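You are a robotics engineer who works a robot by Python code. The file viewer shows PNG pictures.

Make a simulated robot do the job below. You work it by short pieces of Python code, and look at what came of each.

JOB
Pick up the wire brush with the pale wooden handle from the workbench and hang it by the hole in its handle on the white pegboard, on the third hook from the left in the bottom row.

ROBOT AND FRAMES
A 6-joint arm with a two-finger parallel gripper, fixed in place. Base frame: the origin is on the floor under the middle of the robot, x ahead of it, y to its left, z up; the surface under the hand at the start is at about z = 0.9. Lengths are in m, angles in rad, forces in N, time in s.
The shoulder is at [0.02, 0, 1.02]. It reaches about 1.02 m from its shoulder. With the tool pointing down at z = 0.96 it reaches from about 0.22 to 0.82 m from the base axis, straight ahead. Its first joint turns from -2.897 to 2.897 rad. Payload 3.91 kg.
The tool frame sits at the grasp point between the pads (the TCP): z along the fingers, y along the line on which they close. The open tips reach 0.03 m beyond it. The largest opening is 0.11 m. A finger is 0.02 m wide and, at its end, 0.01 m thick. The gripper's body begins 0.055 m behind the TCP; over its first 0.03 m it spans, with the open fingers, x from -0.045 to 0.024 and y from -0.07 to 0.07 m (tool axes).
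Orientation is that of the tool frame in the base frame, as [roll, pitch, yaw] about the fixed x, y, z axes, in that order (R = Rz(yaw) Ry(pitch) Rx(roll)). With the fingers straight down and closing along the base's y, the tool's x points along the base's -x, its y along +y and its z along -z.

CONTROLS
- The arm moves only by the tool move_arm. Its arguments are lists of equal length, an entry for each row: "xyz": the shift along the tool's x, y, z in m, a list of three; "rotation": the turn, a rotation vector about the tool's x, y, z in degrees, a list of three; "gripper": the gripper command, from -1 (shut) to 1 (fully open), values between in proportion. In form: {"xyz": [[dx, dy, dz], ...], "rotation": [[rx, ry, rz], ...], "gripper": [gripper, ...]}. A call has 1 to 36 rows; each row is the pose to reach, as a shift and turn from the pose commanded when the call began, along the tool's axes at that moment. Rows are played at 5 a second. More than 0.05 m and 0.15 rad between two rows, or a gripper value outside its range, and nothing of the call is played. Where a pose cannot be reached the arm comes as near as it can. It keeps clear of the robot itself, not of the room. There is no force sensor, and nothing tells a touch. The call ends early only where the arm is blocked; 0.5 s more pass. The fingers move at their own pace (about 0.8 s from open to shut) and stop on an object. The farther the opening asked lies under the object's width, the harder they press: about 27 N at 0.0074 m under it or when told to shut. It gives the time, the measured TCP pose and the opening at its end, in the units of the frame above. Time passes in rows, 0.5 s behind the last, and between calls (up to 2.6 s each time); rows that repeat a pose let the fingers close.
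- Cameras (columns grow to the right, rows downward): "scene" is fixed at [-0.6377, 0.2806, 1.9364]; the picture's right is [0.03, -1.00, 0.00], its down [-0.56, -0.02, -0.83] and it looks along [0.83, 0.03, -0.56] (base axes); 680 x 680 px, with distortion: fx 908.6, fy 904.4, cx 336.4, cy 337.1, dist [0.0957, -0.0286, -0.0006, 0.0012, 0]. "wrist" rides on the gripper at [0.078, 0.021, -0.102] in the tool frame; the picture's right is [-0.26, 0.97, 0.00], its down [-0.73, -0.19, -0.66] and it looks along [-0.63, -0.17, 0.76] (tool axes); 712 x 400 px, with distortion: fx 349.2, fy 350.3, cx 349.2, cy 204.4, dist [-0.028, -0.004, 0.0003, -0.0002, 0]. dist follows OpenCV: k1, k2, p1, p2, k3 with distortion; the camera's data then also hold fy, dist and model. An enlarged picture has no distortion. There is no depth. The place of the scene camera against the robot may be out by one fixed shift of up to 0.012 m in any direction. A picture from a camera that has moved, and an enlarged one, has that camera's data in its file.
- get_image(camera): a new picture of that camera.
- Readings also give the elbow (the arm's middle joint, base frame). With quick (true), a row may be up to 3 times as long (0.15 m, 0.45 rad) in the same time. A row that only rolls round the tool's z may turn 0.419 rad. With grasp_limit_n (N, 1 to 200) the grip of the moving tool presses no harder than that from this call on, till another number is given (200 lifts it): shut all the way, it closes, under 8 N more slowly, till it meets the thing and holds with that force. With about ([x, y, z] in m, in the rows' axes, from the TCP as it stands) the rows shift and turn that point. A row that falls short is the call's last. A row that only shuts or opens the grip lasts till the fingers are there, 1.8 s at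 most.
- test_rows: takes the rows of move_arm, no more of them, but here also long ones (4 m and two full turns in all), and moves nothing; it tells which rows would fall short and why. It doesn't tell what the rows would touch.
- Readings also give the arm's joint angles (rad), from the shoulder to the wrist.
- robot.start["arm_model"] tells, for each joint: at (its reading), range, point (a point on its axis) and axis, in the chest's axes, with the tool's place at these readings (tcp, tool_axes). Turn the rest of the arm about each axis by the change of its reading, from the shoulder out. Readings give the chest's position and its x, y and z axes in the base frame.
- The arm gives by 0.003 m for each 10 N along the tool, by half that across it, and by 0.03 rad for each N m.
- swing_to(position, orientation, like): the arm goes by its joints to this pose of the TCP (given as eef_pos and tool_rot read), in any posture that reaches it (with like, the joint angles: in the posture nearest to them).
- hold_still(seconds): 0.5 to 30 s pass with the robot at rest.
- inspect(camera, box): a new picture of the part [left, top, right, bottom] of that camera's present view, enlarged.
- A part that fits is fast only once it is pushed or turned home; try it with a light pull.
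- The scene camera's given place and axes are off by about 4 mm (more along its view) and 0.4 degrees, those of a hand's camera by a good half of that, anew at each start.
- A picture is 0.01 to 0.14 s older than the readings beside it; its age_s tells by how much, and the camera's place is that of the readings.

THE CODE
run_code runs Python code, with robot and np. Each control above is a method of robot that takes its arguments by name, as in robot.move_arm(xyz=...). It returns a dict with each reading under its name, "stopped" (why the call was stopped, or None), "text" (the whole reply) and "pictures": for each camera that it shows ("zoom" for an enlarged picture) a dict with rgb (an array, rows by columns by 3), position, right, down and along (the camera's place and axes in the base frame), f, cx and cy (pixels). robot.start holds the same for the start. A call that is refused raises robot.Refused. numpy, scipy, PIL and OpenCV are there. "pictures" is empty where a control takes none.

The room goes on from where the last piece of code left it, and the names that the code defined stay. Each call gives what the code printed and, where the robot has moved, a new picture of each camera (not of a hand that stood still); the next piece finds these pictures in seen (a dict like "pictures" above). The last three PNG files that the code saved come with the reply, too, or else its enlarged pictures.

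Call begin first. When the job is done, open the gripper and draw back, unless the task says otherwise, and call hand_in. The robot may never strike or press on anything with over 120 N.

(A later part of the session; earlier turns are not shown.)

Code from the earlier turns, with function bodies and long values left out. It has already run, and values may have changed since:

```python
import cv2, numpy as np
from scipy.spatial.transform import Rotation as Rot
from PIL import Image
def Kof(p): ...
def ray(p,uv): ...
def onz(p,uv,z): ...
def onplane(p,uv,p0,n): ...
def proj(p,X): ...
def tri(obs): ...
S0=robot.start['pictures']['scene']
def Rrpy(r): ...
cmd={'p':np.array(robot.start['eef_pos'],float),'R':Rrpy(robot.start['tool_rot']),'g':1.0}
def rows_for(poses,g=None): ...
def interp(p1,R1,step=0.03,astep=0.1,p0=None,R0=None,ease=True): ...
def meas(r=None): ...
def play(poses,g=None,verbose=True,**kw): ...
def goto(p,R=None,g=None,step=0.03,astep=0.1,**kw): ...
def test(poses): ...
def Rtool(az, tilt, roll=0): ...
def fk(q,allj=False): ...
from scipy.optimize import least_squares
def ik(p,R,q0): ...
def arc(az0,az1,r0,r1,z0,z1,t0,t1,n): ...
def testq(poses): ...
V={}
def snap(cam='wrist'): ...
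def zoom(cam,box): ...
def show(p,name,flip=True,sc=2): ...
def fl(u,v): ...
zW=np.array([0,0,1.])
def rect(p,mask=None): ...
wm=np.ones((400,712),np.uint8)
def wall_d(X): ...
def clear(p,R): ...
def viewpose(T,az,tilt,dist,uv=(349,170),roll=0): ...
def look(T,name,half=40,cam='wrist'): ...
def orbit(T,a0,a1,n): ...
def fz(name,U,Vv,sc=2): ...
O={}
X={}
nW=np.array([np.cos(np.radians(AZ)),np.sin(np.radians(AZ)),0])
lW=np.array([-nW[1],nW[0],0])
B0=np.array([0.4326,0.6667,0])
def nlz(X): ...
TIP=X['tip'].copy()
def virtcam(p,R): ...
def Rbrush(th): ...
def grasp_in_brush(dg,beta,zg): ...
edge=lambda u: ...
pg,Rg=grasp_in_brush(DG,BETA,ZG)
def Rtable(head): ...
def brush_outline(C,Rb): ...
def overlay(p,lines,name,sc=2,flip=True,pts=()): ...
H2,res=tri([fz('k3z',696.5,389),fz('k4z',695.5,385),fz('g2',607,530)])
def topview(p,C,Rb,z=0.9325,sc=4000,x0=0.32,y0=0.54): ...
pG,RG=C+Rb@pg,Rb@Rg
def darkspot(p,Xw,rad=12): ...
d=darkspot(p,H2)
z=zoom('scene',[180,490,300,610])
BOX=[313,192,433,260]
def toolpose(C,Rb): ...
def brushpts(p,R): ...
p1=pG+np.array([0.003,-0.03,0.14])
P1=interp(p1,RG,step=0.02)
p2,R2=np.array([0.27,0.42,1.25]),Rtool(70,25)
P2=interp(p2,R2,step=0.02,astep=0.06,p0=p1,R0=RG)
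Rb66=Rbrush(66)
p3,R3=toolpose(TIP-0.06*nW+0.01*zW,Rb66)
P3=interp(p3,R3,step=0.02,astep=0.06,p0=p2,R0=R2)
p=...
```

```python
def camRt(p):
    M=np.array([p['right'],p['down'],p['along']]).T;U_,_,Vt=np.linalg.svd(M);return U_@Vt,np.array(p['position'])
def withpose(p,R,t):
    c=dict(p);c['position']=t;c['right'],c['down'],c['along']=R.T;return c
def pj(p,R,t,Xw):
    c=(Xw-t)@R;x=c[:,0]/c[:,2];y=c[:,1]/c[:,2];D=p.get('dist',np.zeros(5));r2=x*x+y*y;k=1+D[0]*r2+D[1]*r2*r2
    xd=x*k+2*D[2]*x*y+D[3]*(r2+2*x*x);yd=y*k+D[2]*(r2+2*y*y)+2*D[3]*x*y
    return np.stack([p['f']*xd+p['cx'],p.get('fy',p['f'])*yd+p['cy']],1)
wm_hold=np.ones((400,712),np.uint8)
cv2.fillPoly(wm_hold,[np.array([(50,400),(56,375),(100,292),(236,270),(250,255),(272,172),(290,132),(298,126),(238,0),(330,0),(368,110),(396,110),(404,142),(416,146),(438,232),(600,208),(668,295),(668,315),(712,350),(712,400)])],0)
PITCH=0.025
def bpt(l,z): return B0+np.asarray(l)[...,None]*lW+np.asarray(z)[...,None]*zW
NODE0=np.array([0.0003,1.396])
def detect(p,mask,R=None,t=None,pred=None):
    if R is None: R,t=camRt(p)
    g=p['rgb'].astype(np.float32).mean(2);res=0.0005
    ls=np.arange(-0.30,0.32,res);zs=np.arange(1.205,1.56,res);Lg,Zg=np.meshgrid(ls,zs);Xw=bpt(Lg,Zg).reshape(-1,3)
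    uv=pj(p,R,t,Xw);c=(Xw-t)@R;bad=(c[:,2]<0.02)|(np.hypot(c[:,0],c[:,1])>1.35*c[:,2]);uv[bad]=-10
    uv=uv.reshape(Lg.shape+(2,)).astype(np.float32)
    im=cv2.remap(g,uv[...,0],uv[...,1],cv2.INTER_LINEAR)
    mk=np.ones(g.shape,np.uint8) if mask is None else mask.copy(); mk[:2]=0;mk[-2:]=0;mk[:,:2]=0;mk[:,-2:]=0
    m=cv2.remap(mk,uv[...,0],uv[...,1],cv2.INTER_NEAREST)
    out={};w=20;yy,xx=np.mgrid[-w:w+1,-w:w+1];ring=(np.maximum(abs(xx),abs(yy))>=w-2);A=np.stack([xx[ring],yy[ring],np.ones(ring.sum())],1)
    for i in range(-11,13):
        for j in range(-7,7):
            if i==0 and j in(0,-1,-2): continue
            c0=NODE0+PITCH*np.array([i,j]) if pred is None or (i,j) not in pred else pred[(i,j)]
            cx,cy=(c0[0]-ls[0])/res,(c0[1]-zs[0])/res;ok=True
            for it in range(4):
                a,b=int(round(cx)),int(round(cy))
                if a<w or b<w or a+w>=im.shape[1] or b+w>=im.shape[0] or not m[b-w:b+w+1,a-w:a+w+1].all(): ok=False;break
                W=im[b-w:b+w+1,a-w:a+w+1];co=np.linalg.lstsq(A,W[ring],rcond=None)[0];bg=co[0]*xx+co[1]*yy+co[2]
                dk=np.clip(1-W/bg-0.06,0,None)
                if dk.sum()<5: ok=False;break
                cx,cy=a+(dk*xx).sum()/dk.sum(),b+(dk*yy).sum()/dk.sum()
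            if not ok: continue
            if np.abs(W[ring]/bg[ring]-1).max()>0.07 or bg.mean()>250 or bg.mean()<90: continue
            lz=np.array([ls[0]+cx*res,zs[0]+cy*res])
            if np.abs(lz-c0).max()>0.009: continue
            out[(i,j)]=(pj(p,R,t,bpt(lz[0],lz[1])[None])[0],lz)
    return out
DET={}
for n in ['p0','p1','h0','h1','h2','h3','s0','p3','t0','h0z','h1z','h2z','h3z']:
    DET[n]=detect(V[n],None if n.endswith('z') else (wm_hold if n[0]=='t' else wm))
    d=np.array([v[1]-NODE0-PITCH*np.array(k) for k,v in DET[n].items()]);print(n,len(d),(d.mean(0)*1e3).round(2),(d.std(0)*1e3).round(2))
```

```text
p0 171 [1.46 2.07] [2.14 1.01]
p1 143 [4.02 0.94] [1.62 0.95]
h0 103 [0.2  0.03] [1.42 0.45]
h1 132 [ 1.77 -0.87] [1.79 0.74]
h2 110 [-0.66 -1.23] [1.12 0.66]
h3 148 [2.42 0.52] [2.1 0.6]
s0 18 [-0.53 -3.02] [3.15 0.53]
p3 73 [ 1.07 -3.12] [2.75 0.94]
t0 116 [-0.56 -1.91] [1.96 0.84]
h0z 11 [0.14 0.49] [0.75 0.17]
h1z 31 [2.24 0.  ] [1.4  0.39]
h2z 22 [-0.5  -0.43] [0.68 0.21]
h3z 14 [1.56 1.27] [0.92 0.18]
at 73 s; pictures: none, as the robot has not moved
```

```python
from scipy.sparse import lil_matrix
views=['p0','p1','h0','h1','h2','h3','t0','p3']
def RV(v): return Rot.from_rotvec(v).as_matrix()
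def runBA(views,hookobs,verbose=True):
    pics=[(n,i) for i,v in enumerate(views) for n in (v,v+'z') if n in DET]
    cnt={}
    for n,i in pics:
        for k in DET[n]: cnt[k]=cnt.get(k,0)+1
    nodes=[k for k in cnt if cnt[k]>=2];ni={k:i for i,k in enumerate(nodes)};G=np.array(nodes,float)
    hk=list(hookobs)
    nv=len(views);o_v=14;o_h=o_v+6*nv;o_n=o_h+3*len(hk);N=o_n+2*len(nodes)
    data=[]
    for n,i in pics:
        ks=[k for k in DET[n] if k in ni];data.append((n,i,np.array([ni[k] for k in ks]),np.array([DET[n][k][0] for k in ks])))
    base=[camRt(V[v]) for v in views];c0=bpt(0.0,1.39)
    def campose(x,i):
        R,t=base[i];d=x[o_v+6*i:o_v+6*i+6]
        t=t+R@x[6:9]+d[:3];R=RV(d[3:])@R@RV(x[9:12])
        Rw=RV(x[3:6]);return Rw@R,c0+Rw@(t-c0)+x[0:3]
    def nodepos(x): return NODE0+G*(PITCH+x[12:14])+x[o_n:].reshape(-1,2)
    def f(x,split=False):
        lz=nodepos(x);Xn=bpt(lz[:,0],lz[:,1]);r=[]
        for n,i,idx,uv in data:
            R,t=campose(x,i);s=0.15*(V[n]['f']/349.2)**0.8;r.append(((pj(V[n],R,t,Xn[idx])-uv)/s).ravel())
        rh=[]
        for a,k in enumerate(hk):
            for (n,uv,s) in hookobs[k]:
                R,t=campose(x,views.index(n.rstrip('zy')));rh.append((pj(V[n],R,t,(X[k]+x[o_h+3*a:o_h+3*a+3])[None])[0]-np.array(uv))/s)
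        pv=x[o_v:o_h].reshape(-1,6)/np.array([.0006]*3+[.0015]*3)
        pr=np.r_[pv.ravel(),x[o_n:]/0.0004,x[6:9]/0.002,x[9:12]/0.004,x[:6]/0.05]
        return (r,rh,pr) if split else np.concatenate(r+rh+[pr])
    s=least_squares(f,np.zeros(N),loss='soft_l1',f_scale=2,x_scale=1e-3,max_nfev=15)
    x=s.x;r,rh,pr=f(x,True)
    if verbose:
        print('world',x[:6]*1e3,'handeye',x[6:12]*1e3,'pitch',PITCH+x[12:14])
        for (n,i,_,_),rr in zip(data,r): print(n,len(rr)//2,'rms/s',np.sqrt(np.mean(rr**2)).round(2),(x[o_v+6*i:o_v+6*i+6]*1e3).round(2))
        print('hook res',np.round(rh,1).tolist());print('node off std',x[o_n:].reshape(-1,2).std(0))
    lz=nodepos(x)
    return dict(x=x,nodes={k:lz[i] for k,i in ni.items()},hook={k:X[k]+x[o_h+3*a:o_h+3*a+3] for a,k in enumerate(hk)},cams={v:campose(x,i) for i,v in enumerate(views)},c0=c0)
def ho(n,U,Vv,s): return (n,fz(n,U,Vv)[1],s)
HO={'tip':[ho('h0z',653,302,.5),ho('h1z',480,362,.5),ho('h2z',860,299,.5),ho('h3z',675,375,.5)],
 'bend':[ho('h0z',712,514,3),ho('h1z',579,535,1.5),ho('h2z',842,496,1.5)],'root':[ho('h0z',806,492,3),ho('h1z',1024,439,1.5),ho('h2z',458,546,1.5)]}
import time;t0=time.time()
BA=runBA(views,HO);print(time.time()-t0)
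for k,v in BA['hook'].items(): print(k,nlz(v))
```

```text
world [ 0.2309 -0.4016 -2.0596 -0.9523  0.4193 -2.1599] handeye [ 1.6401  3.0413 -1.5967  3.1391 -2.9499 -1.5879] pitch [0.0254 0.0254]
p0 171 rms/s 0.27 [ 0.    0.08 -0.88 -3.17  0.87 -1.17]
p1 96 rms/s 0.32 [-0.04 -0.58  0.15  0.44 -1.04 -0.8 ]
h0 102 rms/s 0.44 [-0.81  0.06 -0.5   0.37  0.17 -1.1 ]
h0z 11 rms/s 1.6 [-0.81  0.06 -0.5   0.37  0.17 -1.1 ]
h1 131 rms/s 0.63 [ 0.11  0.07  0.73 -0.5   0.73  1.06]
h1z 31 rms/s 1.84 [ 0.11  0.07  0.73 -0.5   0.73  1.06]
h2 109 rms/s 0.53 [ 0.47 -0.05  0.34  2.04 -0.81 -0.1 ]
h2z 22 rms/s 1.93 [ 0.47 -0.05  0.34  2.04 -0.81 -0.1 ]
h3 146 rms/s 0.4 [-0.42  0.65 -0.58 -3.49 -0.29 -6.09]
h3z 14 rms/s 1.76 [-0.42  0.65 -0.58 -3.49 -0.29 -6.09]
t0 114 rms/s 0.24 [-0.16 -0.48  1.23 -1.08 -0.36  3.84]
p3 73 rms/s 0.22 [ 0.89  0.23 -0.27  5.    1.71  1.97]
hook res [[0.2, -0.7], [-0.1, 0.1], [-0.2, 0.1], [-0.0, 0.6], [0.3, 0.5], [-0.1, -0.4], [0.0, 0.1], [-0.1, -0.3], [0.0, 0.3], [-0.0, -0.1]]
node off std [0.0004 0.0003]
20.98379921913147
tip [0.0831 0.0004 1.3988]
bend [0.0751 0.0006 1.3808]
root [0.0056 0.0008 1.3764]
at 73 s; pictures: none, as the robot has not moved
```

```python
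for v in ['h0','h1','h2','h3']:
    R,t=BA['cams'][v]
    for n in (v,v+'z'):
        ks=[k for k in DET[n] if k in BA['nodes']];lz=np.array([BA['nodes'][k] for k in ks]);uv=np.array([DET[n][k][0] for k in ks])
        r=pj(V[n],R,t,bpt(lz[:,0],lz[:,1]))-uv;print(n,V[n]['f'],r.mean(0).round(2),r.std(0).round(2),np.abs(camRt(V[n])[1]-camRt(V[v])[1]).max())
```

```text
h0 349.2 [0.03 0.03] [0.06 0.06] 0.0
h0z 1261.5 [-0.61 -0.71] [0.11 0.13] 0.0
h1 349.2 [0.07 0.07] [0.06 0.07] 0.0
h1z 1261.5 [-0.74 -0.76] [0.19 0.16] 0.0
h2 349.2 [0.05 0.06] [0.05 0.06] 0.0
h2z 1260.5 [-0.73 -0.83] [0.18 0.19] 0.0
h3 349.2 [0.03 0.03] [0.05 0.06] 0.0
h3z 1261.5 [-0.7  -0.75] [0.1  0.13] 0.0
at 73 s; pictures: none, as the robot has not moved
```

```python
def fixz(p):
    if not p.get('fixed'):
        p['cx']+=0.25*p['f']/349.2;p['cy']+=0.25*p['f']/349.2;p['fixed']=True
    return p
for n in V:
    if n[-1] in 'zy' and V[n]['rgb'].shape[1]==712: fixz(V[n])
_zoom=zoom
def zoom(cam,box):
    p=_zoom(cam,box); return fixz(p) if cam=='wrist' else p
BA=runBA(views,HO)
for k,v in BA['hook'].items(): print(k,nlz(v))
HE=BA['x'][6:12]
def hecam(p):
    R,t=camRt(p);return R@RV(HE[3:]),t+R@HE[:3]
from scipy.ndimage import map_coordinates
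def gon(Hc,Rb_,rad,ph=0,n=12,sub=5):
    a=np.radians(ph)+np.arange(n+1)*2*np.pi/n;v=np.stack([np.cos(a),np.sin(a),0*a],1)*rad
    ts=(np.arange(sub)+1)/(sub+1);pts=np.array([v[i]*(1-t)+v[i+1]*t for i in range(n) for t in ts])
    nr=np.array([(v[i]+v[i+1])/np.linalg.norm(v[i]+v[i+1]) for i in range(n) for t in ts])
    return Hc+pts@Rb_.T,nr@Rb_.T
def edges(p,R,t,Hc,Rb_,rad,ph,rng=7):
    g=cv2.GaussianBlur(p['rgb'].astype(np.float32).mean(2),(0,0),0.6)
    P3,N3=gon(Hc,Rb_,rad,ph);uv=pj(p,R,t,P3);T3=np.cross(Rb_[:,2],N3);d=pj(p,R,t,P3+1e-4*T3)-uv;d/=np.linalg.norm(d,axis=1)[:,None]
    n2=np.stack([d[:,1],-d[:,0]],1);n2*=np.sign(((pj(p,R,t,P3+1e-4*N3)-uv)*n2).sum(1))[:,None]
    s=np.arange(-rng,rng+.01,.1);E=[];ok=[]
    for q,n_ in zip(uv,n2):
        pr=map_coordinates(g,[q[1]+s*n_[1],q[0]+s*n_[0]],order=3);gr=np.gradient(pr);k=gr.argmax();E.append(q+s[k]*n_);ok.append(gr[k]>0.6 and 0<k<len(s)-1)
    return np.array(E),n2,np.array(ok)
def fitrim(p,R,t,uv0,dist,Rb_,rad=0.00435,ph=0,free='rad',mask=None):
    o,d=ray(withpose(p,R,t),uv0);Hc=o+d*dist
    e1=np.cross(d,R[:,1]);e1/=np.linalg.norm(e1);e2=np.cross(d,e1)
    x=np.zeros(4)
    def mod(x): return (Hc+x[0]*e1+x[1]*e2+(x[2]*d*40 if free=='dist' else 0),rad+(x[2] if free=='rad' else 0),ph+x[3]*1e4)
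    for rng in (8,4,3):
        h,r_,ph_=mod(x);E,n2,ok=edges(p,R,t,h,Rb_,r_,ph_,rng)
        if mask is not None: ok&=mask(E)
        def f(x):
            h,r_,ph_=mod(x);return ((pj(p,R,t,gon(h,Rb_,r_,ph_)[0])-E)*n2).sum(1)[ok]
        s=least_squares(f,x,loss='soft_l1',f_scale=.3,x_scale=1e-4);x=s.x
    h,r_,ph_=mod(x);return h,r_,ph_,np.std(s.fun),ok.sum()
def triHE(obs): return tri([(withpose(p,*hecam(p)),uv) for p,uv in obs])
Ha,res=triHE(O['hole']);print(Ha,res)
Hb,res=triHE([fz('k3z',696.5,389),fz('k4z',695.5,385),fz('g4z',713,421),fz('g2',607,530),fz('g3',696,478)]);print(Hb,res)
for n,u,Hx,hd in [('k0z',(795,309),Ha,96.4),('k1z',(837.5,457),Ha,96.4),('k2z',(697,446),Ha,96.4),('k3z',(696.5,389),Hb,99.5),('k4z',(695.5,385),Hb,99.5),('g4z',(713,421),Hb,99.5)]:
    R,t=hecam(V[n]);dist=np.linalg.norm(Hx-t)
    h,r_,ph,sd,k=fitrim(V[n],R,t,fz(n,*u)[1],dist,Rtable(hd));print(n,round(dist,4),'rad',round(r_*1e3,4),'ph',round(ph,1),round(sd,2),k)
```

```text
world [ 0.2747 -0.4837 -2.127  -0.363   0.3153 -1.8573] handeye [ 1.8461  3.1148 -1.7809  3.1717 -3.1366 -1.915 ] pitch [0.0255 0.0254]
p0 171 rms/s 0.2 [ 0.08  0.02 -0.78 -3.3   1.   -1.03]
p1 96 rms/s 0.21 [-0.01 -0.58 -0.04  0.74 -1.23 -0.47]
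h0 102 rms/s 0.21 [-0.8   0.1  -0.47  0.34  0.15 -1.24]
h0z 11 rms/s 0.36 [-0.8   0.1  -0.47  0.34  0.15 -1.24]
h1 131 rms/s 0.28 [ 0.05  0.07  0.76 -0.47  0.81  0.85]
h1z 31 rms/s 0.54 [ 0.05  0.07  0.76 -0.47  0.81  0.85]
h2 109 rms/s 0.24 [ 0.47 -0.03  0.42  1.49 -0.76 -0.2 ]
h2z 22 rms/s 0.47 [ 0.47 -0.03  0.42  1.49 -0.76 -0.2 ]
h3 146 rms/s 0.2 [-0.42  0.71 -0.47 -3.71 -0.13 -6.3 ]
h3z 14 rms/s 0.48 [-0.42  0.71 -0.47 -3.71 -0.13 -6.3 ]
t0 114 rms/s 0.17 [-0.17 -0.52  1.21 -1.06 -0.41  3.71]
p3 73 rms/s 0.23 [ 0.8   0.23 -0.33  4.99  1.83  1.9 ]
hook res [[0.2, -0.5], [-0.1, 0.2], [-0.3, -0.1], [0.1, 0.5], [0.2, 0.5], [-0.1, -0.4], [-0.0, 0.1], [-0.1, -0.3], [0.0, 0.2], [-0.0, -0.1]]
node off std [0.0004 0.0003]
tip [0.0831 0.0003 1.3987]
bend [0.0752 0.0005 1.3806]
root [0.0056 0.0007 1.3762]
[0.3005 0.4671 0.9419] [array([ 1.9, -0. ]), array([-2.3, -2.9]), array([1.8, 0.9])]
[0.2634 0.5132 0.9405] [array([0.4, 2.2]), array([-1.1, -1.3]), array([-3.5,  6.5]), array([0.4, 0.5]), array([ 0.2, -1.9])]
k0z 0.2747 rad 4.3723 ph 0.7 0.08 60
k1z 0.2546 rad 4.3976 ph 0.5 0.26 60
k2z 0.4077 rad 4.3693 ph 0.2 0.15 60
k3z 0.2733 rad 4.4065 ph 0.5 0.29 59
k4z 0.3341 rad 4.4175 ph 0.4 0.12 60
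g4z 0.1741 rad 4.467 ph 0.4 0.32 60
at 73 s; pictures: none, as the robot has not moved
```

```python
RIM=dict(c=np.zeros(3))
def gon(Hc,Rb_,rad,ph=0,n=12,sub=5):
    a=np.radians(ph)+np.arange(n+1)*2*np.pi/n;v=np.stack([np.cos(a),np.sin(a),0*a],1)*rad
    c=RIM['c'];v[:,2]=c[0]*np.cos(a)+c[1]*np.sin(a)+c[2]*np.cos(2*a)
    ts=(np.arange(sub)+1)/(sub+1);pts=np.array([v[i]*(1-t)+v[i+1]*t for i in range(n) for t in ts])
    nr=np.array([(v[i]+v[i+1])*[1,1,0]/np.linalg.norm((v[i]+v[i+1])[:2]) for i in range(n) for t in ts])
    return Hc+pts@Rb_.T,nr@Rb_.T
RV_=[('k0z',(795,309),Ha,96.4),('k1z',(837.5,457),Ha,96.4),('k2z',(697,446),Ha,96.4),('k3z',(696.5,389),Hb,99.5),('k4z',(695.5,385),Hb,99.5),('g4z',(713,421),Hb,99.5)]
ED=[]
for n,u,Hx,hd in RV_:
    R,t=hecam(V[n]);h,r_,ph,sd,k=fitrim(V[n],R,t,fz(n,*u)[1],np.linalg.norm(Hx-t),Rtable(hd));ED.append(edges(V[n],R,t,h,Rtable(hd),r_,ph,4))
def fJ(x,split=False):
    RIM['c']=x[6:9];out=[]
    for i,(n,u,Hx,hd) in enumerate(RV_):
        R,t=hecam(V[n]);d=x[13+6*i:19+6*i];R=RV(d[3:])@R;t=t+d[:3]
        h=Hx+(x[0:3] if hd<98 else x[3:6]);E,n2,ok=ED[i]
        out.append((((pj(V[n],R,t,gon(h,Rtable(hd),0.00439+x[9],x[10 if hd<98 else 11]*1e3)[0])-E)*n2).sum(1)[ok]-x[12]*1e3)/0.25)
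    pr=(x[13:].reshape(-1,6)/np.array([.0005]*3+[.002]*3)).ravel()
    return (out,pr) if split else np.concatenate(out+[pr,[(Ha[2]+x[2]-Hb[2]-x[5])/0.0002,x[12]/0.0003]])
s=least_squares(fJ,np.zeros(13+36),x_scale=1e-4,loss='soft_l1');x=s.x;o,pr=fJ(x,True)
print(Ha+x[:3],Hb+x[3:6],'dome',x[6:9]*1e3,'rad',4.39+x[9]*1e3,'edge bias',x[12]*1e3,[np.std(a*.25).round(2) for a in o]);print((x[13:].reshape(-1,6)*1e3).round(2))
R,t=hecam(V['g4z']);d=x[13+30:];R=RV(d[3:])@R;t=t+d[:3];print('g4 dist',np.linalg.norm(Hb+x[3:6]-t))
cov=np.linalg.inv(s.jac.T@s.jac);print('sd rad',np.sqrt(cov[9,9])*1e3)
RAD=0.00439+x[9];RIM['c']=x[6:9].copy();hole_g4=R.T@(Hb+x[3:6]-t);Rb_cam_g4=R.T@Rtable(99.5);print(hole_g4)
```

```text
[0.3005 0.4672 0.9416] [0.2631 0.5117 0.9416] dome [-0.0524  0.0058  0.029 ] rad 4.389199319669522 edge bias 0.1088608142476051 [np.float64(0.08), np.float64(0.28), np.float64(0.1), np.float64(0.09), np.float64(0.07), np.float64(0.16)]
[[-0.07 -0.03  0.15  0.32  0.52 -0.1 ]
 [ 0.25 -0.02 -0.88  0.38 -0.39 -0.38]
 [-0.16  0.05  0.13 -0.08 -0.3   0.73]
 [-0.06 -0.41  0.02 -1.23  0.31 -0.08]
 [ 0.09 -0.11 -0.16 -1.06  0.4  -0.38]
 [-0.04  0.77  0.37 -0.02 -1.    0.06]]
g4 dist 0.17173260372229027
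sd rad 0.03215219222064603
[0.0115 0.0105 0.171 ]
at 73 s; pictures: none, as the robot has not moved
```

```python
TIP,BEND,ROOT=[BA['hook'][k] for k in ('tip','bend','root')]
ND=BA['nodes'];xB=BA['x']
def w2b(R,t): Rw=RV(xB[3:6]);return Rw@R,BA['c0']+Rw@(t-BA['c0'])+xB[:3]
def pnp(obs,R,t,prior=None):
    def f(x):
        Rr,tt=RV(x[3:])@R,t+x[:3]
        r=[((pj(p,Rr,tt,np.atleast_2d(Xw))-uv)/s).ravel() for p,Xw,uv,s in obs]
        return np.concatenate(r+([x/prior] if prior is not None else []))
    s=least_squares(f,np.zeros(6),x_scale=1e-3,loss='soft_l1',f_scale=2);return RV(s.x[3:])@R,t+s.x[:3],s
def nodeobs(p,D,s):
    ks=[k for k in D if k in ND];lz=np.array([ND[k] for k in ks]);return (p,bpt(lz[:,0],lz[:,1]),np.array([D[k][0] for k in ks]),s)
SZ=V['sz_hook'];Rs,ts=camRt(S0)
man={(-1,0):(324,181),(-2,0):(426,147),(-1,-1):(342,286),(-2,-1):(441,250),(-1,-3):(375,490),(-1,1):(305,73),(-3,0):(525,114)}
obs=[nodeobs(SZ,{k:(np.array(v,float),) for k,v in man.items()},2),(SZ,TIP,np.array([420,339.]),1),(S0,w2b(np.eye(3),Ha)[1],np.array([237,528.5]),1)]
Rs,ts,s=pnp(obs,Rs,ts,np.array([.01]*3+[.007]*3));print(s.x*1e3,np.round(s.fun,1))
sm=np.ones((680,680),np.uint8)
for it in range(2):
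    D1=detect(S0,sm,Rs,ts,ND);D2=detect(SZ,None,Rs,ts,ND)
    o1,o2=nodeobs(S0,D1,0.15),nodeobs(SZ,D2,0.6)
    Rs,ts,s=pnp([o1],Rs,ts,np.array([.02]*3+[.02]*3))
    for o in (o1,o2): r=pj(o[0],Rs,ts,o[1])-o[2];print(len(r),r.mean(0),r.std(0))
print(ts,'tip',pj(SZ,Rs,ts,TIP[None]),'hole',pj(S0,Rs,ts,w2b(np.eye(3),Ha)[1][None]),SZ['f'])
```

```text
[-1.4941  5.1669 -6.4049  0.438   4.5676  2.1496] [-0.   0.3 -0.1 -0.  -0.2 -0.1  0.4  0.4 -0.   0.6  0.2 -0.5 -0.1 -0.4
 -0.1 -0.  -0.2 -0.5 -0.1  0.5 -0.6  0.1  0.7  0.3]
138 [-0.  0.] [0.0335 0.0229]
23 [-2.2084 -2.0808] [0.203  0.1936]
138 [-0.  0.] [0.0333 0.0226]
23 [-2.2054 -2.0872] [0.1969 0.1947]
[-0.6411  0.2857  1.9275] tip [[417.8036 336.0574]] hole [[236.8608 527.7319]] 5621.3
at 73 s; pictures: none, as the robot has not moved
```

```python
def fixz2(p,f0):
    k=p['f']/f0;p['cx']+=0.5*k-0.9;p['cy']+=0.5*k-0.9;p['fixed']=True;return p
def zoom(cam,box): return fixz2(_zoom(cam,box),349.2 if cam=='wrist' else 908.6)
fixz2(SZ,908.6)
def fromnlz(n,l,z): return B0-n*nW+l*lW+z*zW
Rb_=RV(np.radians(40)*zW)@Rbrush(66);C_=fromnlz(0.135,-0.03,1.41)
p,R=toolpose(C_,Rb_);P=interp(p,R,step=0.015,astep=0.06);print(min(clear(*x) for x in P));testq(P);play(P)
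def both(name,Cw,half=45):
    V[name]=snap();V[name+'z']=zoom('wrist',BOX)
    uv=pj(S0,Rs,ts,Cw[None])[0];V[name+'s']=zoom('scene',[uv[0]-half,uv[1]-half,uv[0]+half,uv[1]+half])
both('t1',C_,55);show(V['t1z'],'a.png');show(V['t1s'],'b.png',flip=False,sc=1.5)
```

```text
0.10871400842203752
every row is in reach
t 76.3 p [0.354  0.5027 1.4047] err mm [0.4 0.2 0.3] rot err deg [-0.12  0.04 -0.  ] w 0.021 q [-0.859, 0.349, 0.0, 0.798, 0.387, 1.408, -0.569]
at 76 s; pictures: scene, wrist, a.png, b.png
```

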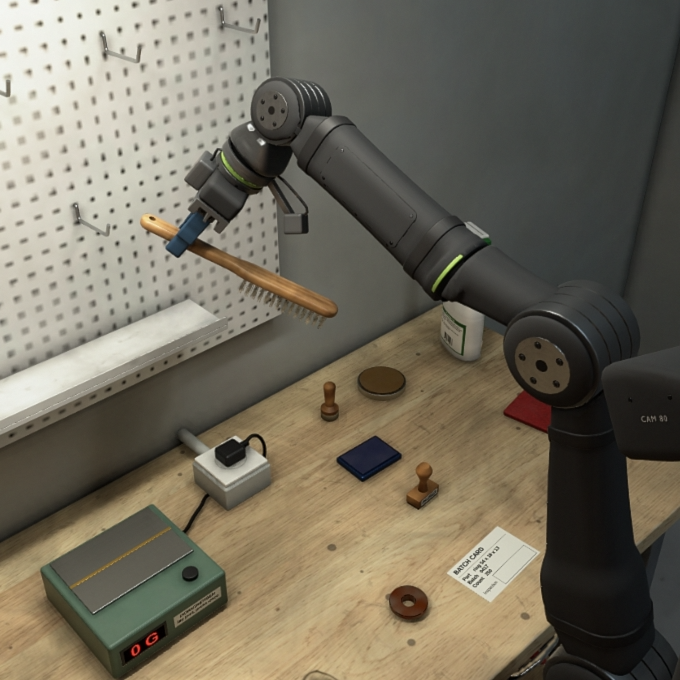

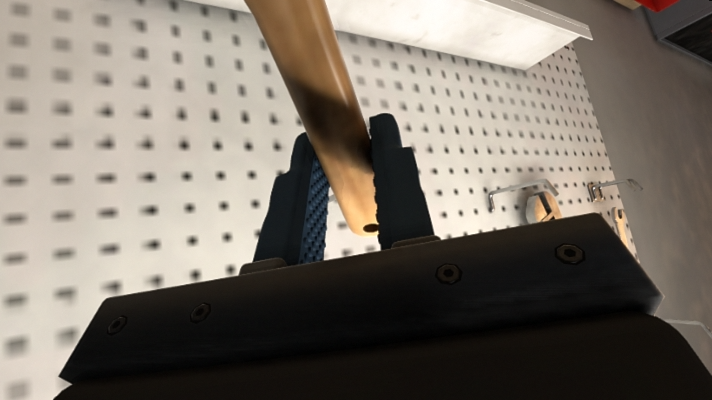

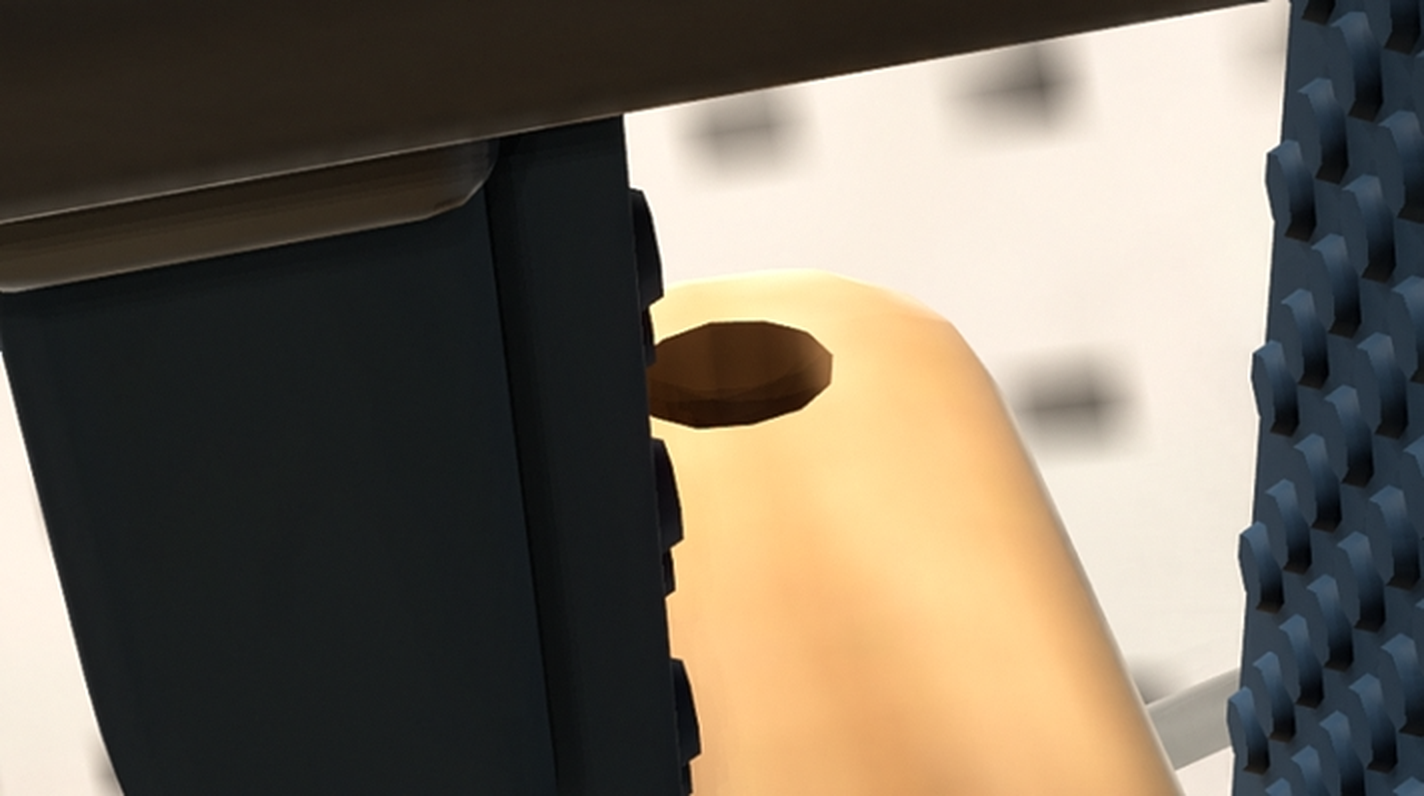

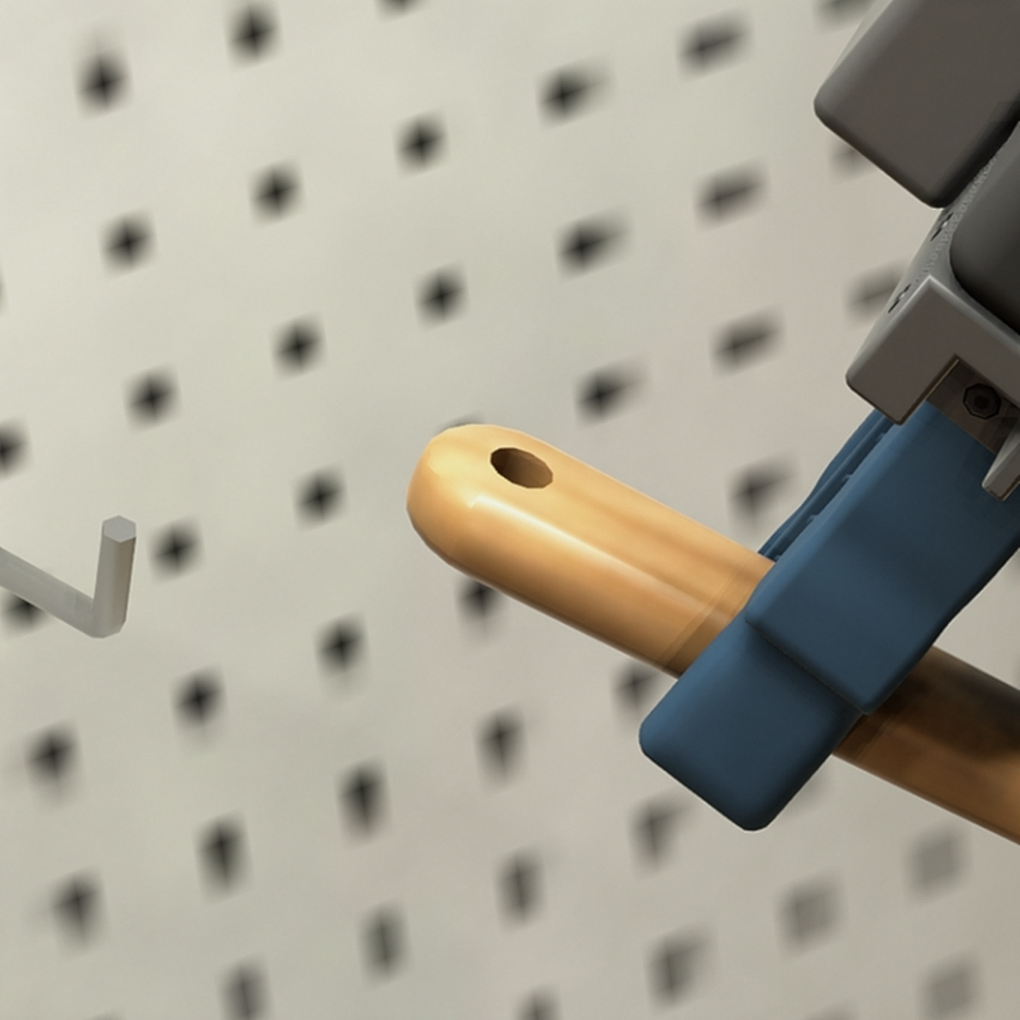

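```python
def locate(p,mask=wm_hold,verbose=False):
    R,t=w2b(*hecam(p))
    for it in range(2):
        D=detect(p,mask,R,t,ND);o=nodeobs(p,D,0.06);R,t,s=pnp([o],R,t,np.array([.005]*3+[.02]*3))
    r=pj(p,R,t,o[1])-o[2];cov=np.linalg.inv(s.jac.T@s.jac)
    if verbose: print('nodes',len(r),'rms',r.std().round(3),'sd mm',(np.sqrt(np.diag(cov))[:3]*1e3).round(3))
    return R,t
def holefit(pz,R,t,dist,Rb_,uv0=None):
    uv0=uv0 if uv0 is not None else (711.25-731/2,397.25-374/2)
    h,r_,ph,sd,k=fitrim(pz,R,t,uv0,dist,Rb_,rad=RAD,mask=lambda E:E[:,0]<711.25-668/2);return h,r_,sd,k
R,t=locate(V['t1'],verbose=True)
Rb_=R@Rb_cam_g4
h,r_,sd,k=holefit(V['t1z'],R,t,0.1717,Rb_);print(nlz(h),r_,sd,k)
hs,rs_,ph,sd,k=fitrim(V['t1s'],Rs,ts,(521.5/1.5-.17,467.5/1.5-.17),np.linalg.norm(h-ts),Rb_,rad=RAD);print(nlz(hs),rs_,sd,k)
Hh,res=tri([(withpose(V['t1z'],R,t),pj(V['t1z'],R,t,h[None])[0]),(withpose(V['t1s'],Rs,ts),pj(V['t1s'],Rs,ts,hs[None])[0])]);print(nlz(Hh),res,np.linalg.norm(Hh-t))
print('tip in scene zoom',pj(V['t1s'],Rs,ts,TIP[None])*1.5)
def side(p,R,t,sc=25000):
    ns=np.arange(0.095,0.055,-1/sc);zs=np.arange(1.404,1.372,-1/sc);N_,Z_=np.meshgrid(ns,zs)
    Xw=B0-N_[...,None]*nW+0.0005*lW+Z_[...,None]*zW;uv=pj(p,R,t,Xw.reshape(-1,3)).reshape(N_.shape+(2,)).astype(np.float32)
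    im=cv2.remap(p['rgb'],uv[...,0],uv[...,1],cv2.INTER_CUBIC)
    L=np.array([nlz(x) for x in (ROOT,BEND,TIP)]);px=np.stack([(0.095-L[:,0])*sc,(1.404-L[:,2])*sc],1)
    cv2.polylines(im,[np.round(px*16).astype(np.int32)],False,(255,0,0),1,cv2.LINE_AA,4);return im
Image.fromarray(np.hstack([side(V[v+'z'],*BA['cams'][v]) for v in('h1','h2')])).save('a.png')
```

```text
nodes 100 rms 0.039 sd mm [0.047 0.023 0.053]
[ 0.138  -0.0318  1.417 ] 0.0044345474674374495 0.19230857875776416 43
[ 0.1375 -0.031   1.4171] 0.004364659458987184 0.156830375679152 60
[ 0.1371 -0.0312  1.4169] [array([-0.1,  0.3]), array([-0. ,  0.1])] 0.1727649404135962
tip in scene zoom [[118.8654 527.9518]]
at 76 s; pictures: a.png
```

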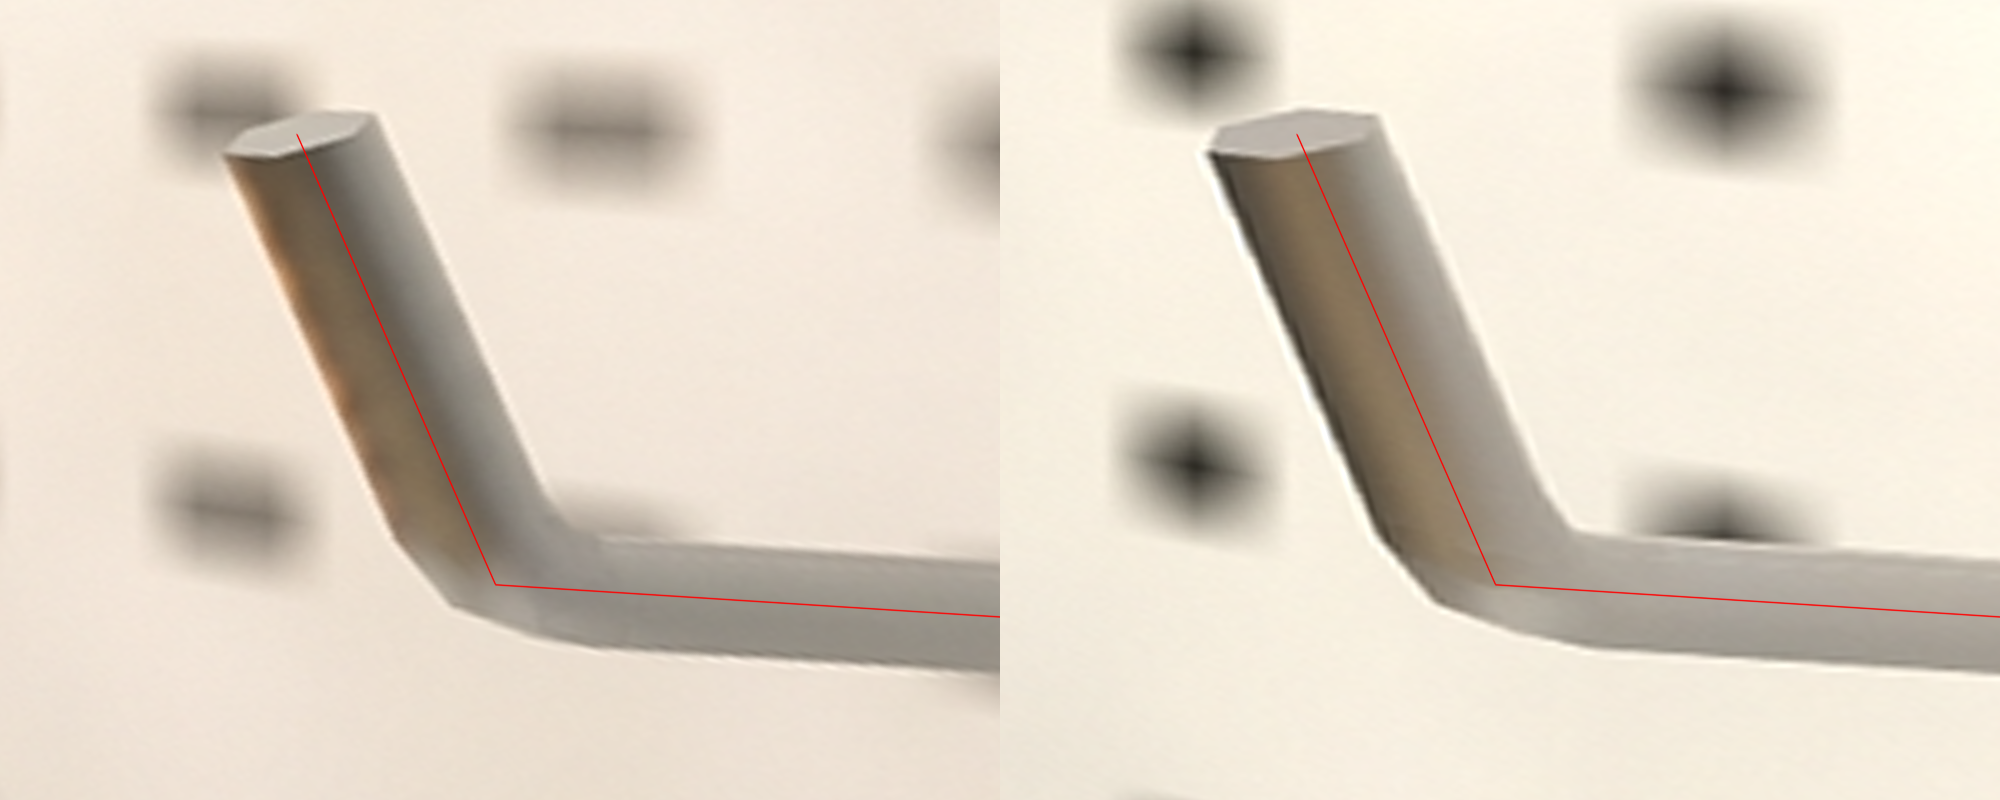

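```python
HD=np.linalg.norm(Hh-t); TH=0.014
# hook centre line in (n,z), with a fillet
tn,bn,rn=[nlz(x)[[0,2]] for x in (TIP,BEND,ROOT)]
d1=(tn-bn)/np.linalg.norm(tn-bn);d2=(rn-bn)/np.linalg.norm(rn-bn);print('tip angle',np.degrees(np.arctan2(d1[1],d1[0])),'arm',np.degrees(np.arctan2(-d2[1],-d2[0])))
ang=np.pi-np.arccos(d1@d2);RF=0.005;tl=RF*np.tan(ang/2);bis=(d1+d2)/np.linalg.norm(d1+d2);cc=bn+bis*RF/np.cos(ang/2)
a0=np.arctan2(*(bn+d1*tl-cc)[::-1]);CL=np.vstack([bn+d1*np.linspace(np.linalg.norm(tn-bn),tl,80)[:,None],cc+RF*np.stack([np.cos(a0-np.linspace(0,ang,30)),np.sin(a0-np.linspace(0,ang,30))],1),bn+d2*np.linspace(tl,0.03,140)[:,None]])
def gap(c,th,r=0.00225,Rh=0.0043):
    u=np.array([np.cos(np.radians(th)),np.sin(np.radians(th))]);a=np.array([u[1],-u[0]]);s=(CL-c)@u;y=(CL-c)@a
    ds=np.clip(abs(s)-TH/2,0,None);out=[]
    for sg in (1,-1):
        dy=Rh-sg*y;out.append(np.where(ds>0,np.hypot(ds,np.clip(dy,0,None)),dy).min()-r)
    return out
from scipy.optimize import minimize
PATH=[]
for th,s_ in [(66,.014),(66,.010),(63,.008),(59,.0062),(55,.005),(50,.0037),(45,.0025),(40,.0012),(35,0),(30,-.0012),(25,-.0025),(20,-.0037),(16,-.005),(12,-.0062),(6,-.009)]:
    u=np.array([np.cos(np.radians(th)),np.sin(np.radians(th))]);a=np.array([u[1],-u[0]])
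    c0=bn+(d1*s_ if s_>0 else -d2*s_)
    best=max(((min(gap(c0+a*y+u*e,th))-abs(e)*0.1,y,e) for y in np.arange(-.004,.002,.00005) for e in np.arange(-.002,.0021,.00025)))
    c=c0+a*best[1]+u*best[2];PATH.append((th,c));print(th,((c-bn)*1e3).round(2),'gap',(np.array(gap(c,th))*1e3).round(2))
def triB(obs): return tri([(withpose(p,*(BA['cams'][n] if n in BA['cams'] else w2b(*hecam(p)))),uv) for n,(p,uv) in obs])
LIP,res=triB([('s0',fz('s0z',684,494)),('p0',fz('p0',1027,725)),('p3',fz('p3',1401,514)),('t0',fz('t0',1123,779))]);print(nlz(LIP),res)
```

```text
tip angle 66.20806713627616 arm 3.6484771567570986
66 [ 5.65 12.81] gap [2.02 2.03]
66 [4.03 9.15] gap [2.02 2.02]
63 [3.48 8.03] gap [1.67 1.71]
59 [2.97 7.14] gap [1.26 1.3 ]
55 [2.34 6.18] gap [0.92 0.95]
50 [1.45 5.05] gap [0.57 0.6 ]
45 [0.62 4.09] gap [0.36 0.31]
40 [-0.51  3.07] gap [0.2  0.16]
35 [-1.58  2.25] gap [0.15 0.13]
30 [-2.71  1.54] gap [0.2  0.18]
25 [-3.85  0.97] gap [0.3  0.29]
20 [-5.24  0.37] gap [0.56 0.61]
16 [-6.37 -0.04] gap [0.86 0.82]
12 [-7.25 -0.21] gap [1.14 1.13]
6 [-8.98 -0.57] gap [1.8  1.76]
[ 0.0965 -0.1558  1.1992] [array([ 1.3, -0.4]), array([ 0.1, -0.2]), array([-0.8, -0.1]), array([0.5, 0.4])]
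at 76 s; pictures: none, as the robot has not moved
```

```python
ST={'uv':(711.25-731/2,397.25-374/2)}
def state(name=None,verbose=True):
    p=snap();z=zoom('wrist',BOX);R,t=locate(p)
    Rb_=R@Rb_cam_g4
    try:
        h,r_,sd,k=holefit(z,R,t,HD,Rb_,ST['uv'])
    except Exception as e: print('holefit failed',e);sd=9;k=0;r_=0
    if sd>0.6 or k<20 or abs(r_-0.0044)>0.0002:
        o,d=ray(withpose(z,R,t),ST['uv']);h=o+d*HD;flag='(rim fit poor, old uv)'
    else: flag=''
    uv=pj(z,R,t,h[None])[0];C_=h-Rb_[:,2]*TH/2
    u=Rb_[:,2];th=np.degrees(np.arctan2(u[2],-u@nW))
    s=dict(p=p,z=z,R=R,t=t,C=C_,Rb=Rb_,th=th,uv=uv,ok=flag=='')
    if name: V[name]=p;V[name+'z']=z
    ST['last']=s
    if verbose: print('hole-bend n,l,z mm',((nlz(C_)-nlz(BEND))*1e3).round(2),'th %.2f'%th,'side %.2f'%np.degrees(np.arcsin(u@lW)),'yaw %.2f'%np.degrees(np.arcsin(Rb_[:,0]@lW)),'uv shift',(uv-np.array(ST['uv'])).round(1),'sd %.2f'%sd,k,flag)
    return s
def target_from(s,Cd,Rd):
    dR=Rd@s['Rb'].T;return Cd+dR@(cmd['p']-s['C']),dR@cmd['R']
def servo(s,Cd,Rd,step=0.004,astep=0.03,verbose=False):
    p,R=target_from(s,Cd,Rd);return play(interp(p,R,step=step,astep=astep)+[(p,R)],verbose=verbose)
THT=66.2;RbT=Rbrush(THT);uT=RbT[:,2]
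s=state();ST['uv']=tuple(s['uv'])
p,R=target_from(s,TIP+0.025*uT-0.04*nW,RbT);P=interp(p,R,step=0.012,astep=0.06);testq(P);play(P)
s=state()
p,R=target_from(s,TIP+0.022*uT,RbT);P=interp(p,R,step=0.008);testq(P);play(P)
s=state('u0');print('err in brush frame mm',(RbT.T@(s['C']-TIP)*1e3).round(2));show(s['z'],'a.png')
```

```text
hole-bend n,l,z mm [ 59.7  -29.86  29.87] th 70.85 side -15.50 yaw -35.60 uv shift [0.7 0.3] sd 0.19 43 
every row is in reach
t 79.5 p [0.3039 0.5397 1.4158] err mm [ 0.1  1.3 -0.2] rot err deg [-0.07 -0.17  0.28] w 0.021 q [-1.168, 0.346, 0.0, 0.77, -0.246, 1.381, 0.342]
hole-bend n,l,z mm [58.55  0.83 41.06] th 66.24 side 0.11 yaw -0.34 uv shift [0.  0.2] sd 0.20 43 
every row is in reach
t 81.6 p [0.3333 0.569  1.4136] err mm [-0.7  1.8  0.6] rot err deg [-0.16 -0.29  0.1 ] w 0.021 q [-1.134, 0.456, 0.0, 0.627, -0.225, 1.405, 0.311]
hole-bend n,l,z mm [16.27 -1.24 38.03] th 66.30 side -0.01 yaw 0.00 uv shift [0.1 0.6] sd 0.23 42 
err in brush frame mm [-0.46  1.03 21.66]
at 82 s; pictures: scene, wrist, a.png
```

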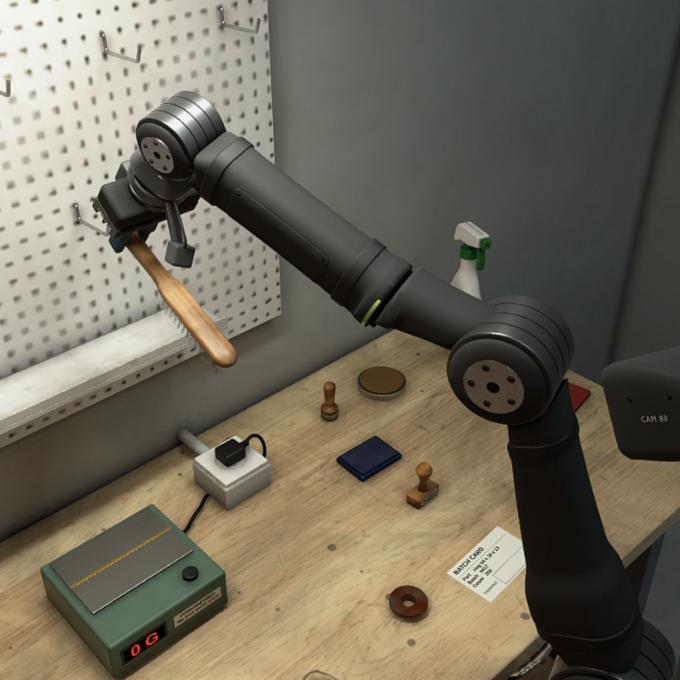

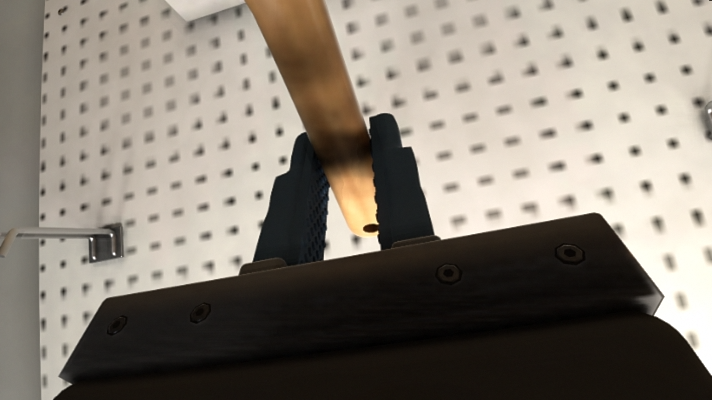

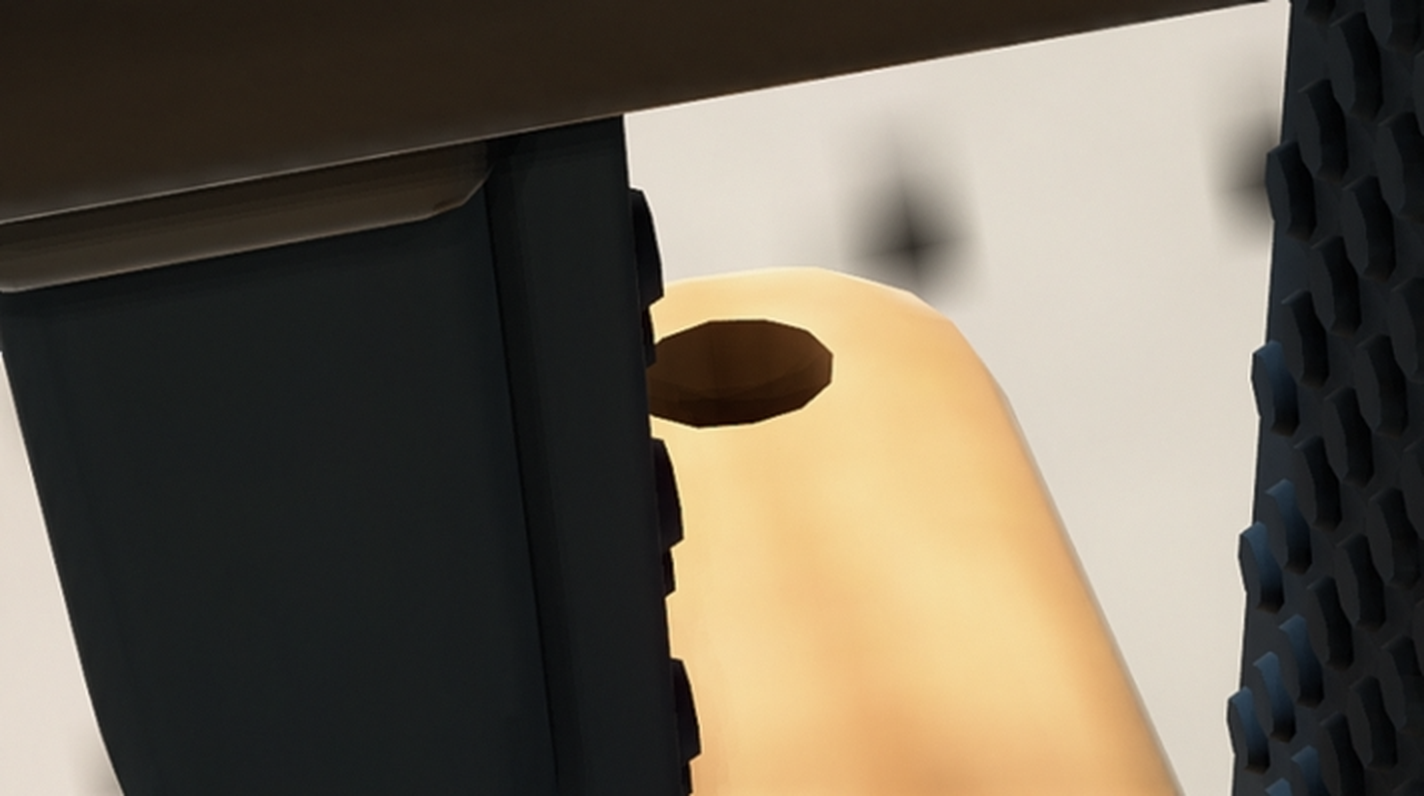

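```python
for d in (0.017,0.013,0.011):
    servo(s,TIP+d*uT,RbT);s=state();print('   err a,w,u mm',(RbT.T@(s['C']-TIP-d*uT)*1e3).round(2))
z=zoom('scene',[65,185,165,285]);show(z,'b.png',flip=False,sc=1.3)
```

```text
hole-bend n,l,z mm [15.02 -0.37 33.75] th 66.32 side -0.01 yaw 0.03 uv shift [0.2 0.7] sd 0.22 42 
   err a,w,u mm [0.13 0.16 0.25]
hole-bend n,l,z mm [13.   -0.25 29.97] th 66.28 side -0.02 yaw 0.02 uv shift [0.2 0.8] sd 0.22 42 
   err a,w,u mm [-0.19  0.04 -0.02]
hole-bend n,l,z mm [12.21 -0.11 27.86] th 66.28 side -0.02 yaw 0.02 uv shift [0.2 1. ] sd 0.21 42 
   err a,w,u mm [-0.07 -0.11 -0.28]
at 84 s; pictures: scene, wrist, b.png
```

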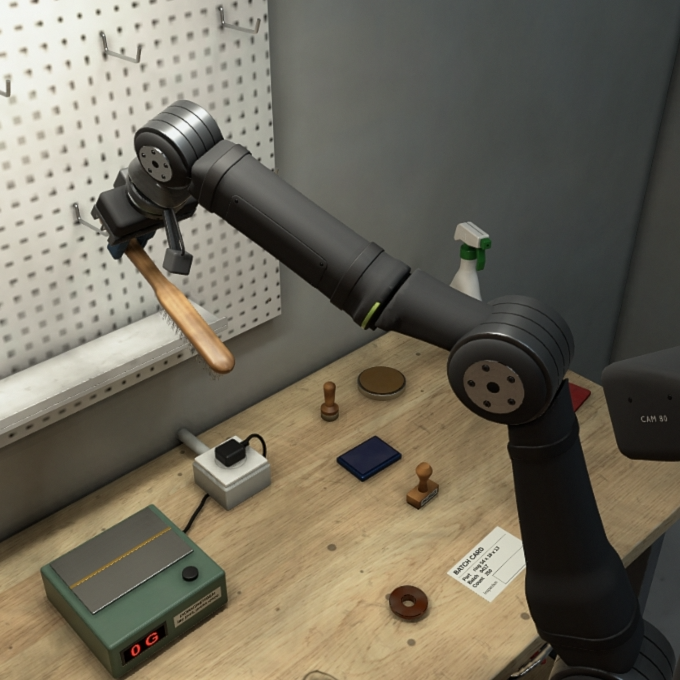

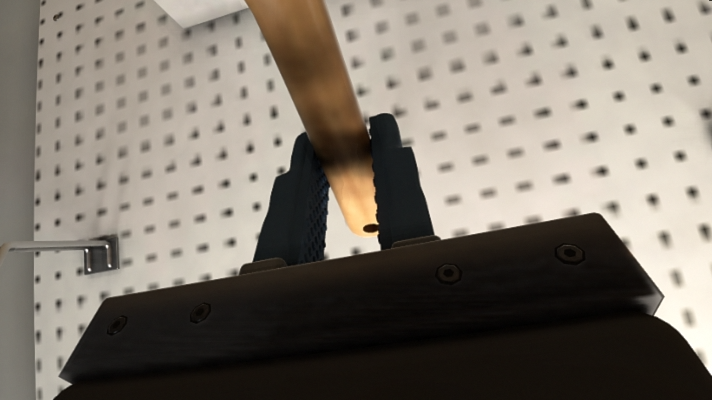

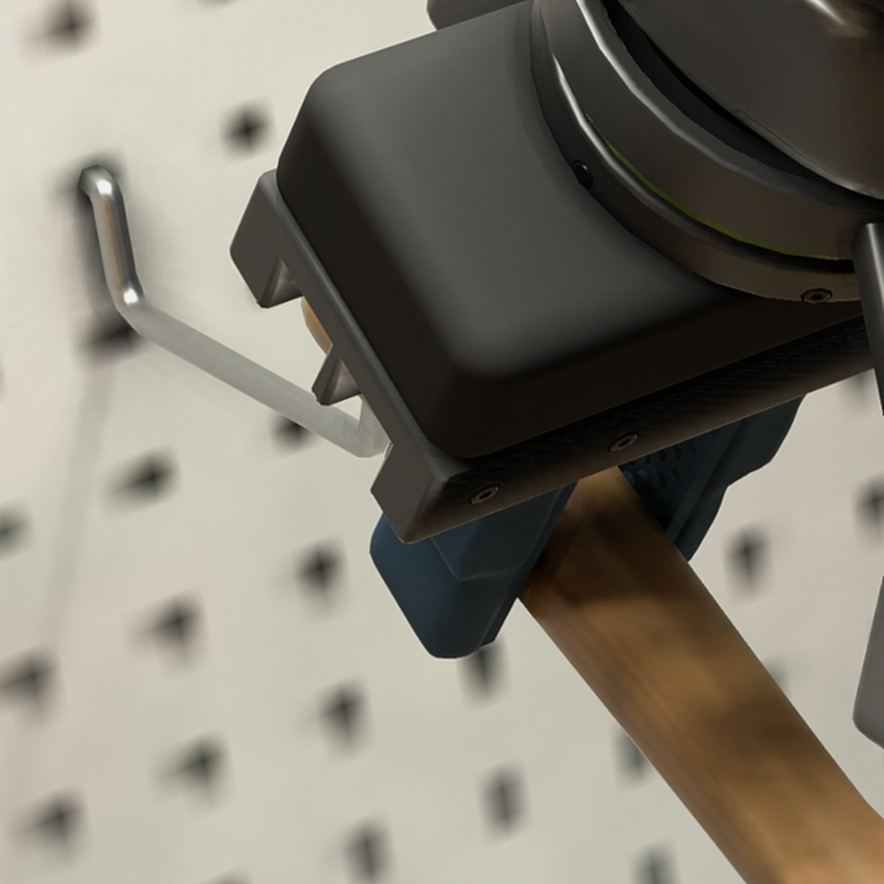

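```python
ST['uv']=tuple(s['uv'])
for d in (0.009,0.007,0.005,0.003,0.001,-0.002,-0.005,-0.008):
    servo(s,TIP+d*uT,RbT,step=0.001);s=state();e=RbT.T@(s['C']-TIP-d*uT)*1e3;print('   d',d,'err a,w,u mm',e.round(2))
    if np.abs(s['uv']-np.array(ST['uv'])).max()>5 or np.abs(e).max()>0.9: print('halt');break
show(s['z'],'a.png')
```

```text
hole-bend n,l,z mm [12.03 -0.31 26.03] th 66.11 side -0.01 yaw 0.01 uv shift [0.  0.1] sd 0.23 42 
   d 0.009 err a,w,u mm [ 0.5   0.1  -0.03]
hole-bend n,l,z mm [11.43 -0.11 24.61] th 66.09 side -0.02 yaw 0.01 uv shift [0.  0.4] sd 0.24 42 
   d 0.007 err a,w,u mm [ 0.53 -0.1   0.43]
hole-bend n,l,z mm [ 9.12 -0.07 22.96] th 66.09 side -0.02 yaw 0.02 uv shift [0.1 0.6] sd 0.25 42 
   d 0.005 err a,w,u mm [-0.92 -0.14 -0.  ]
halt
at 87 s; pictures: scene, wrist, a.png
```

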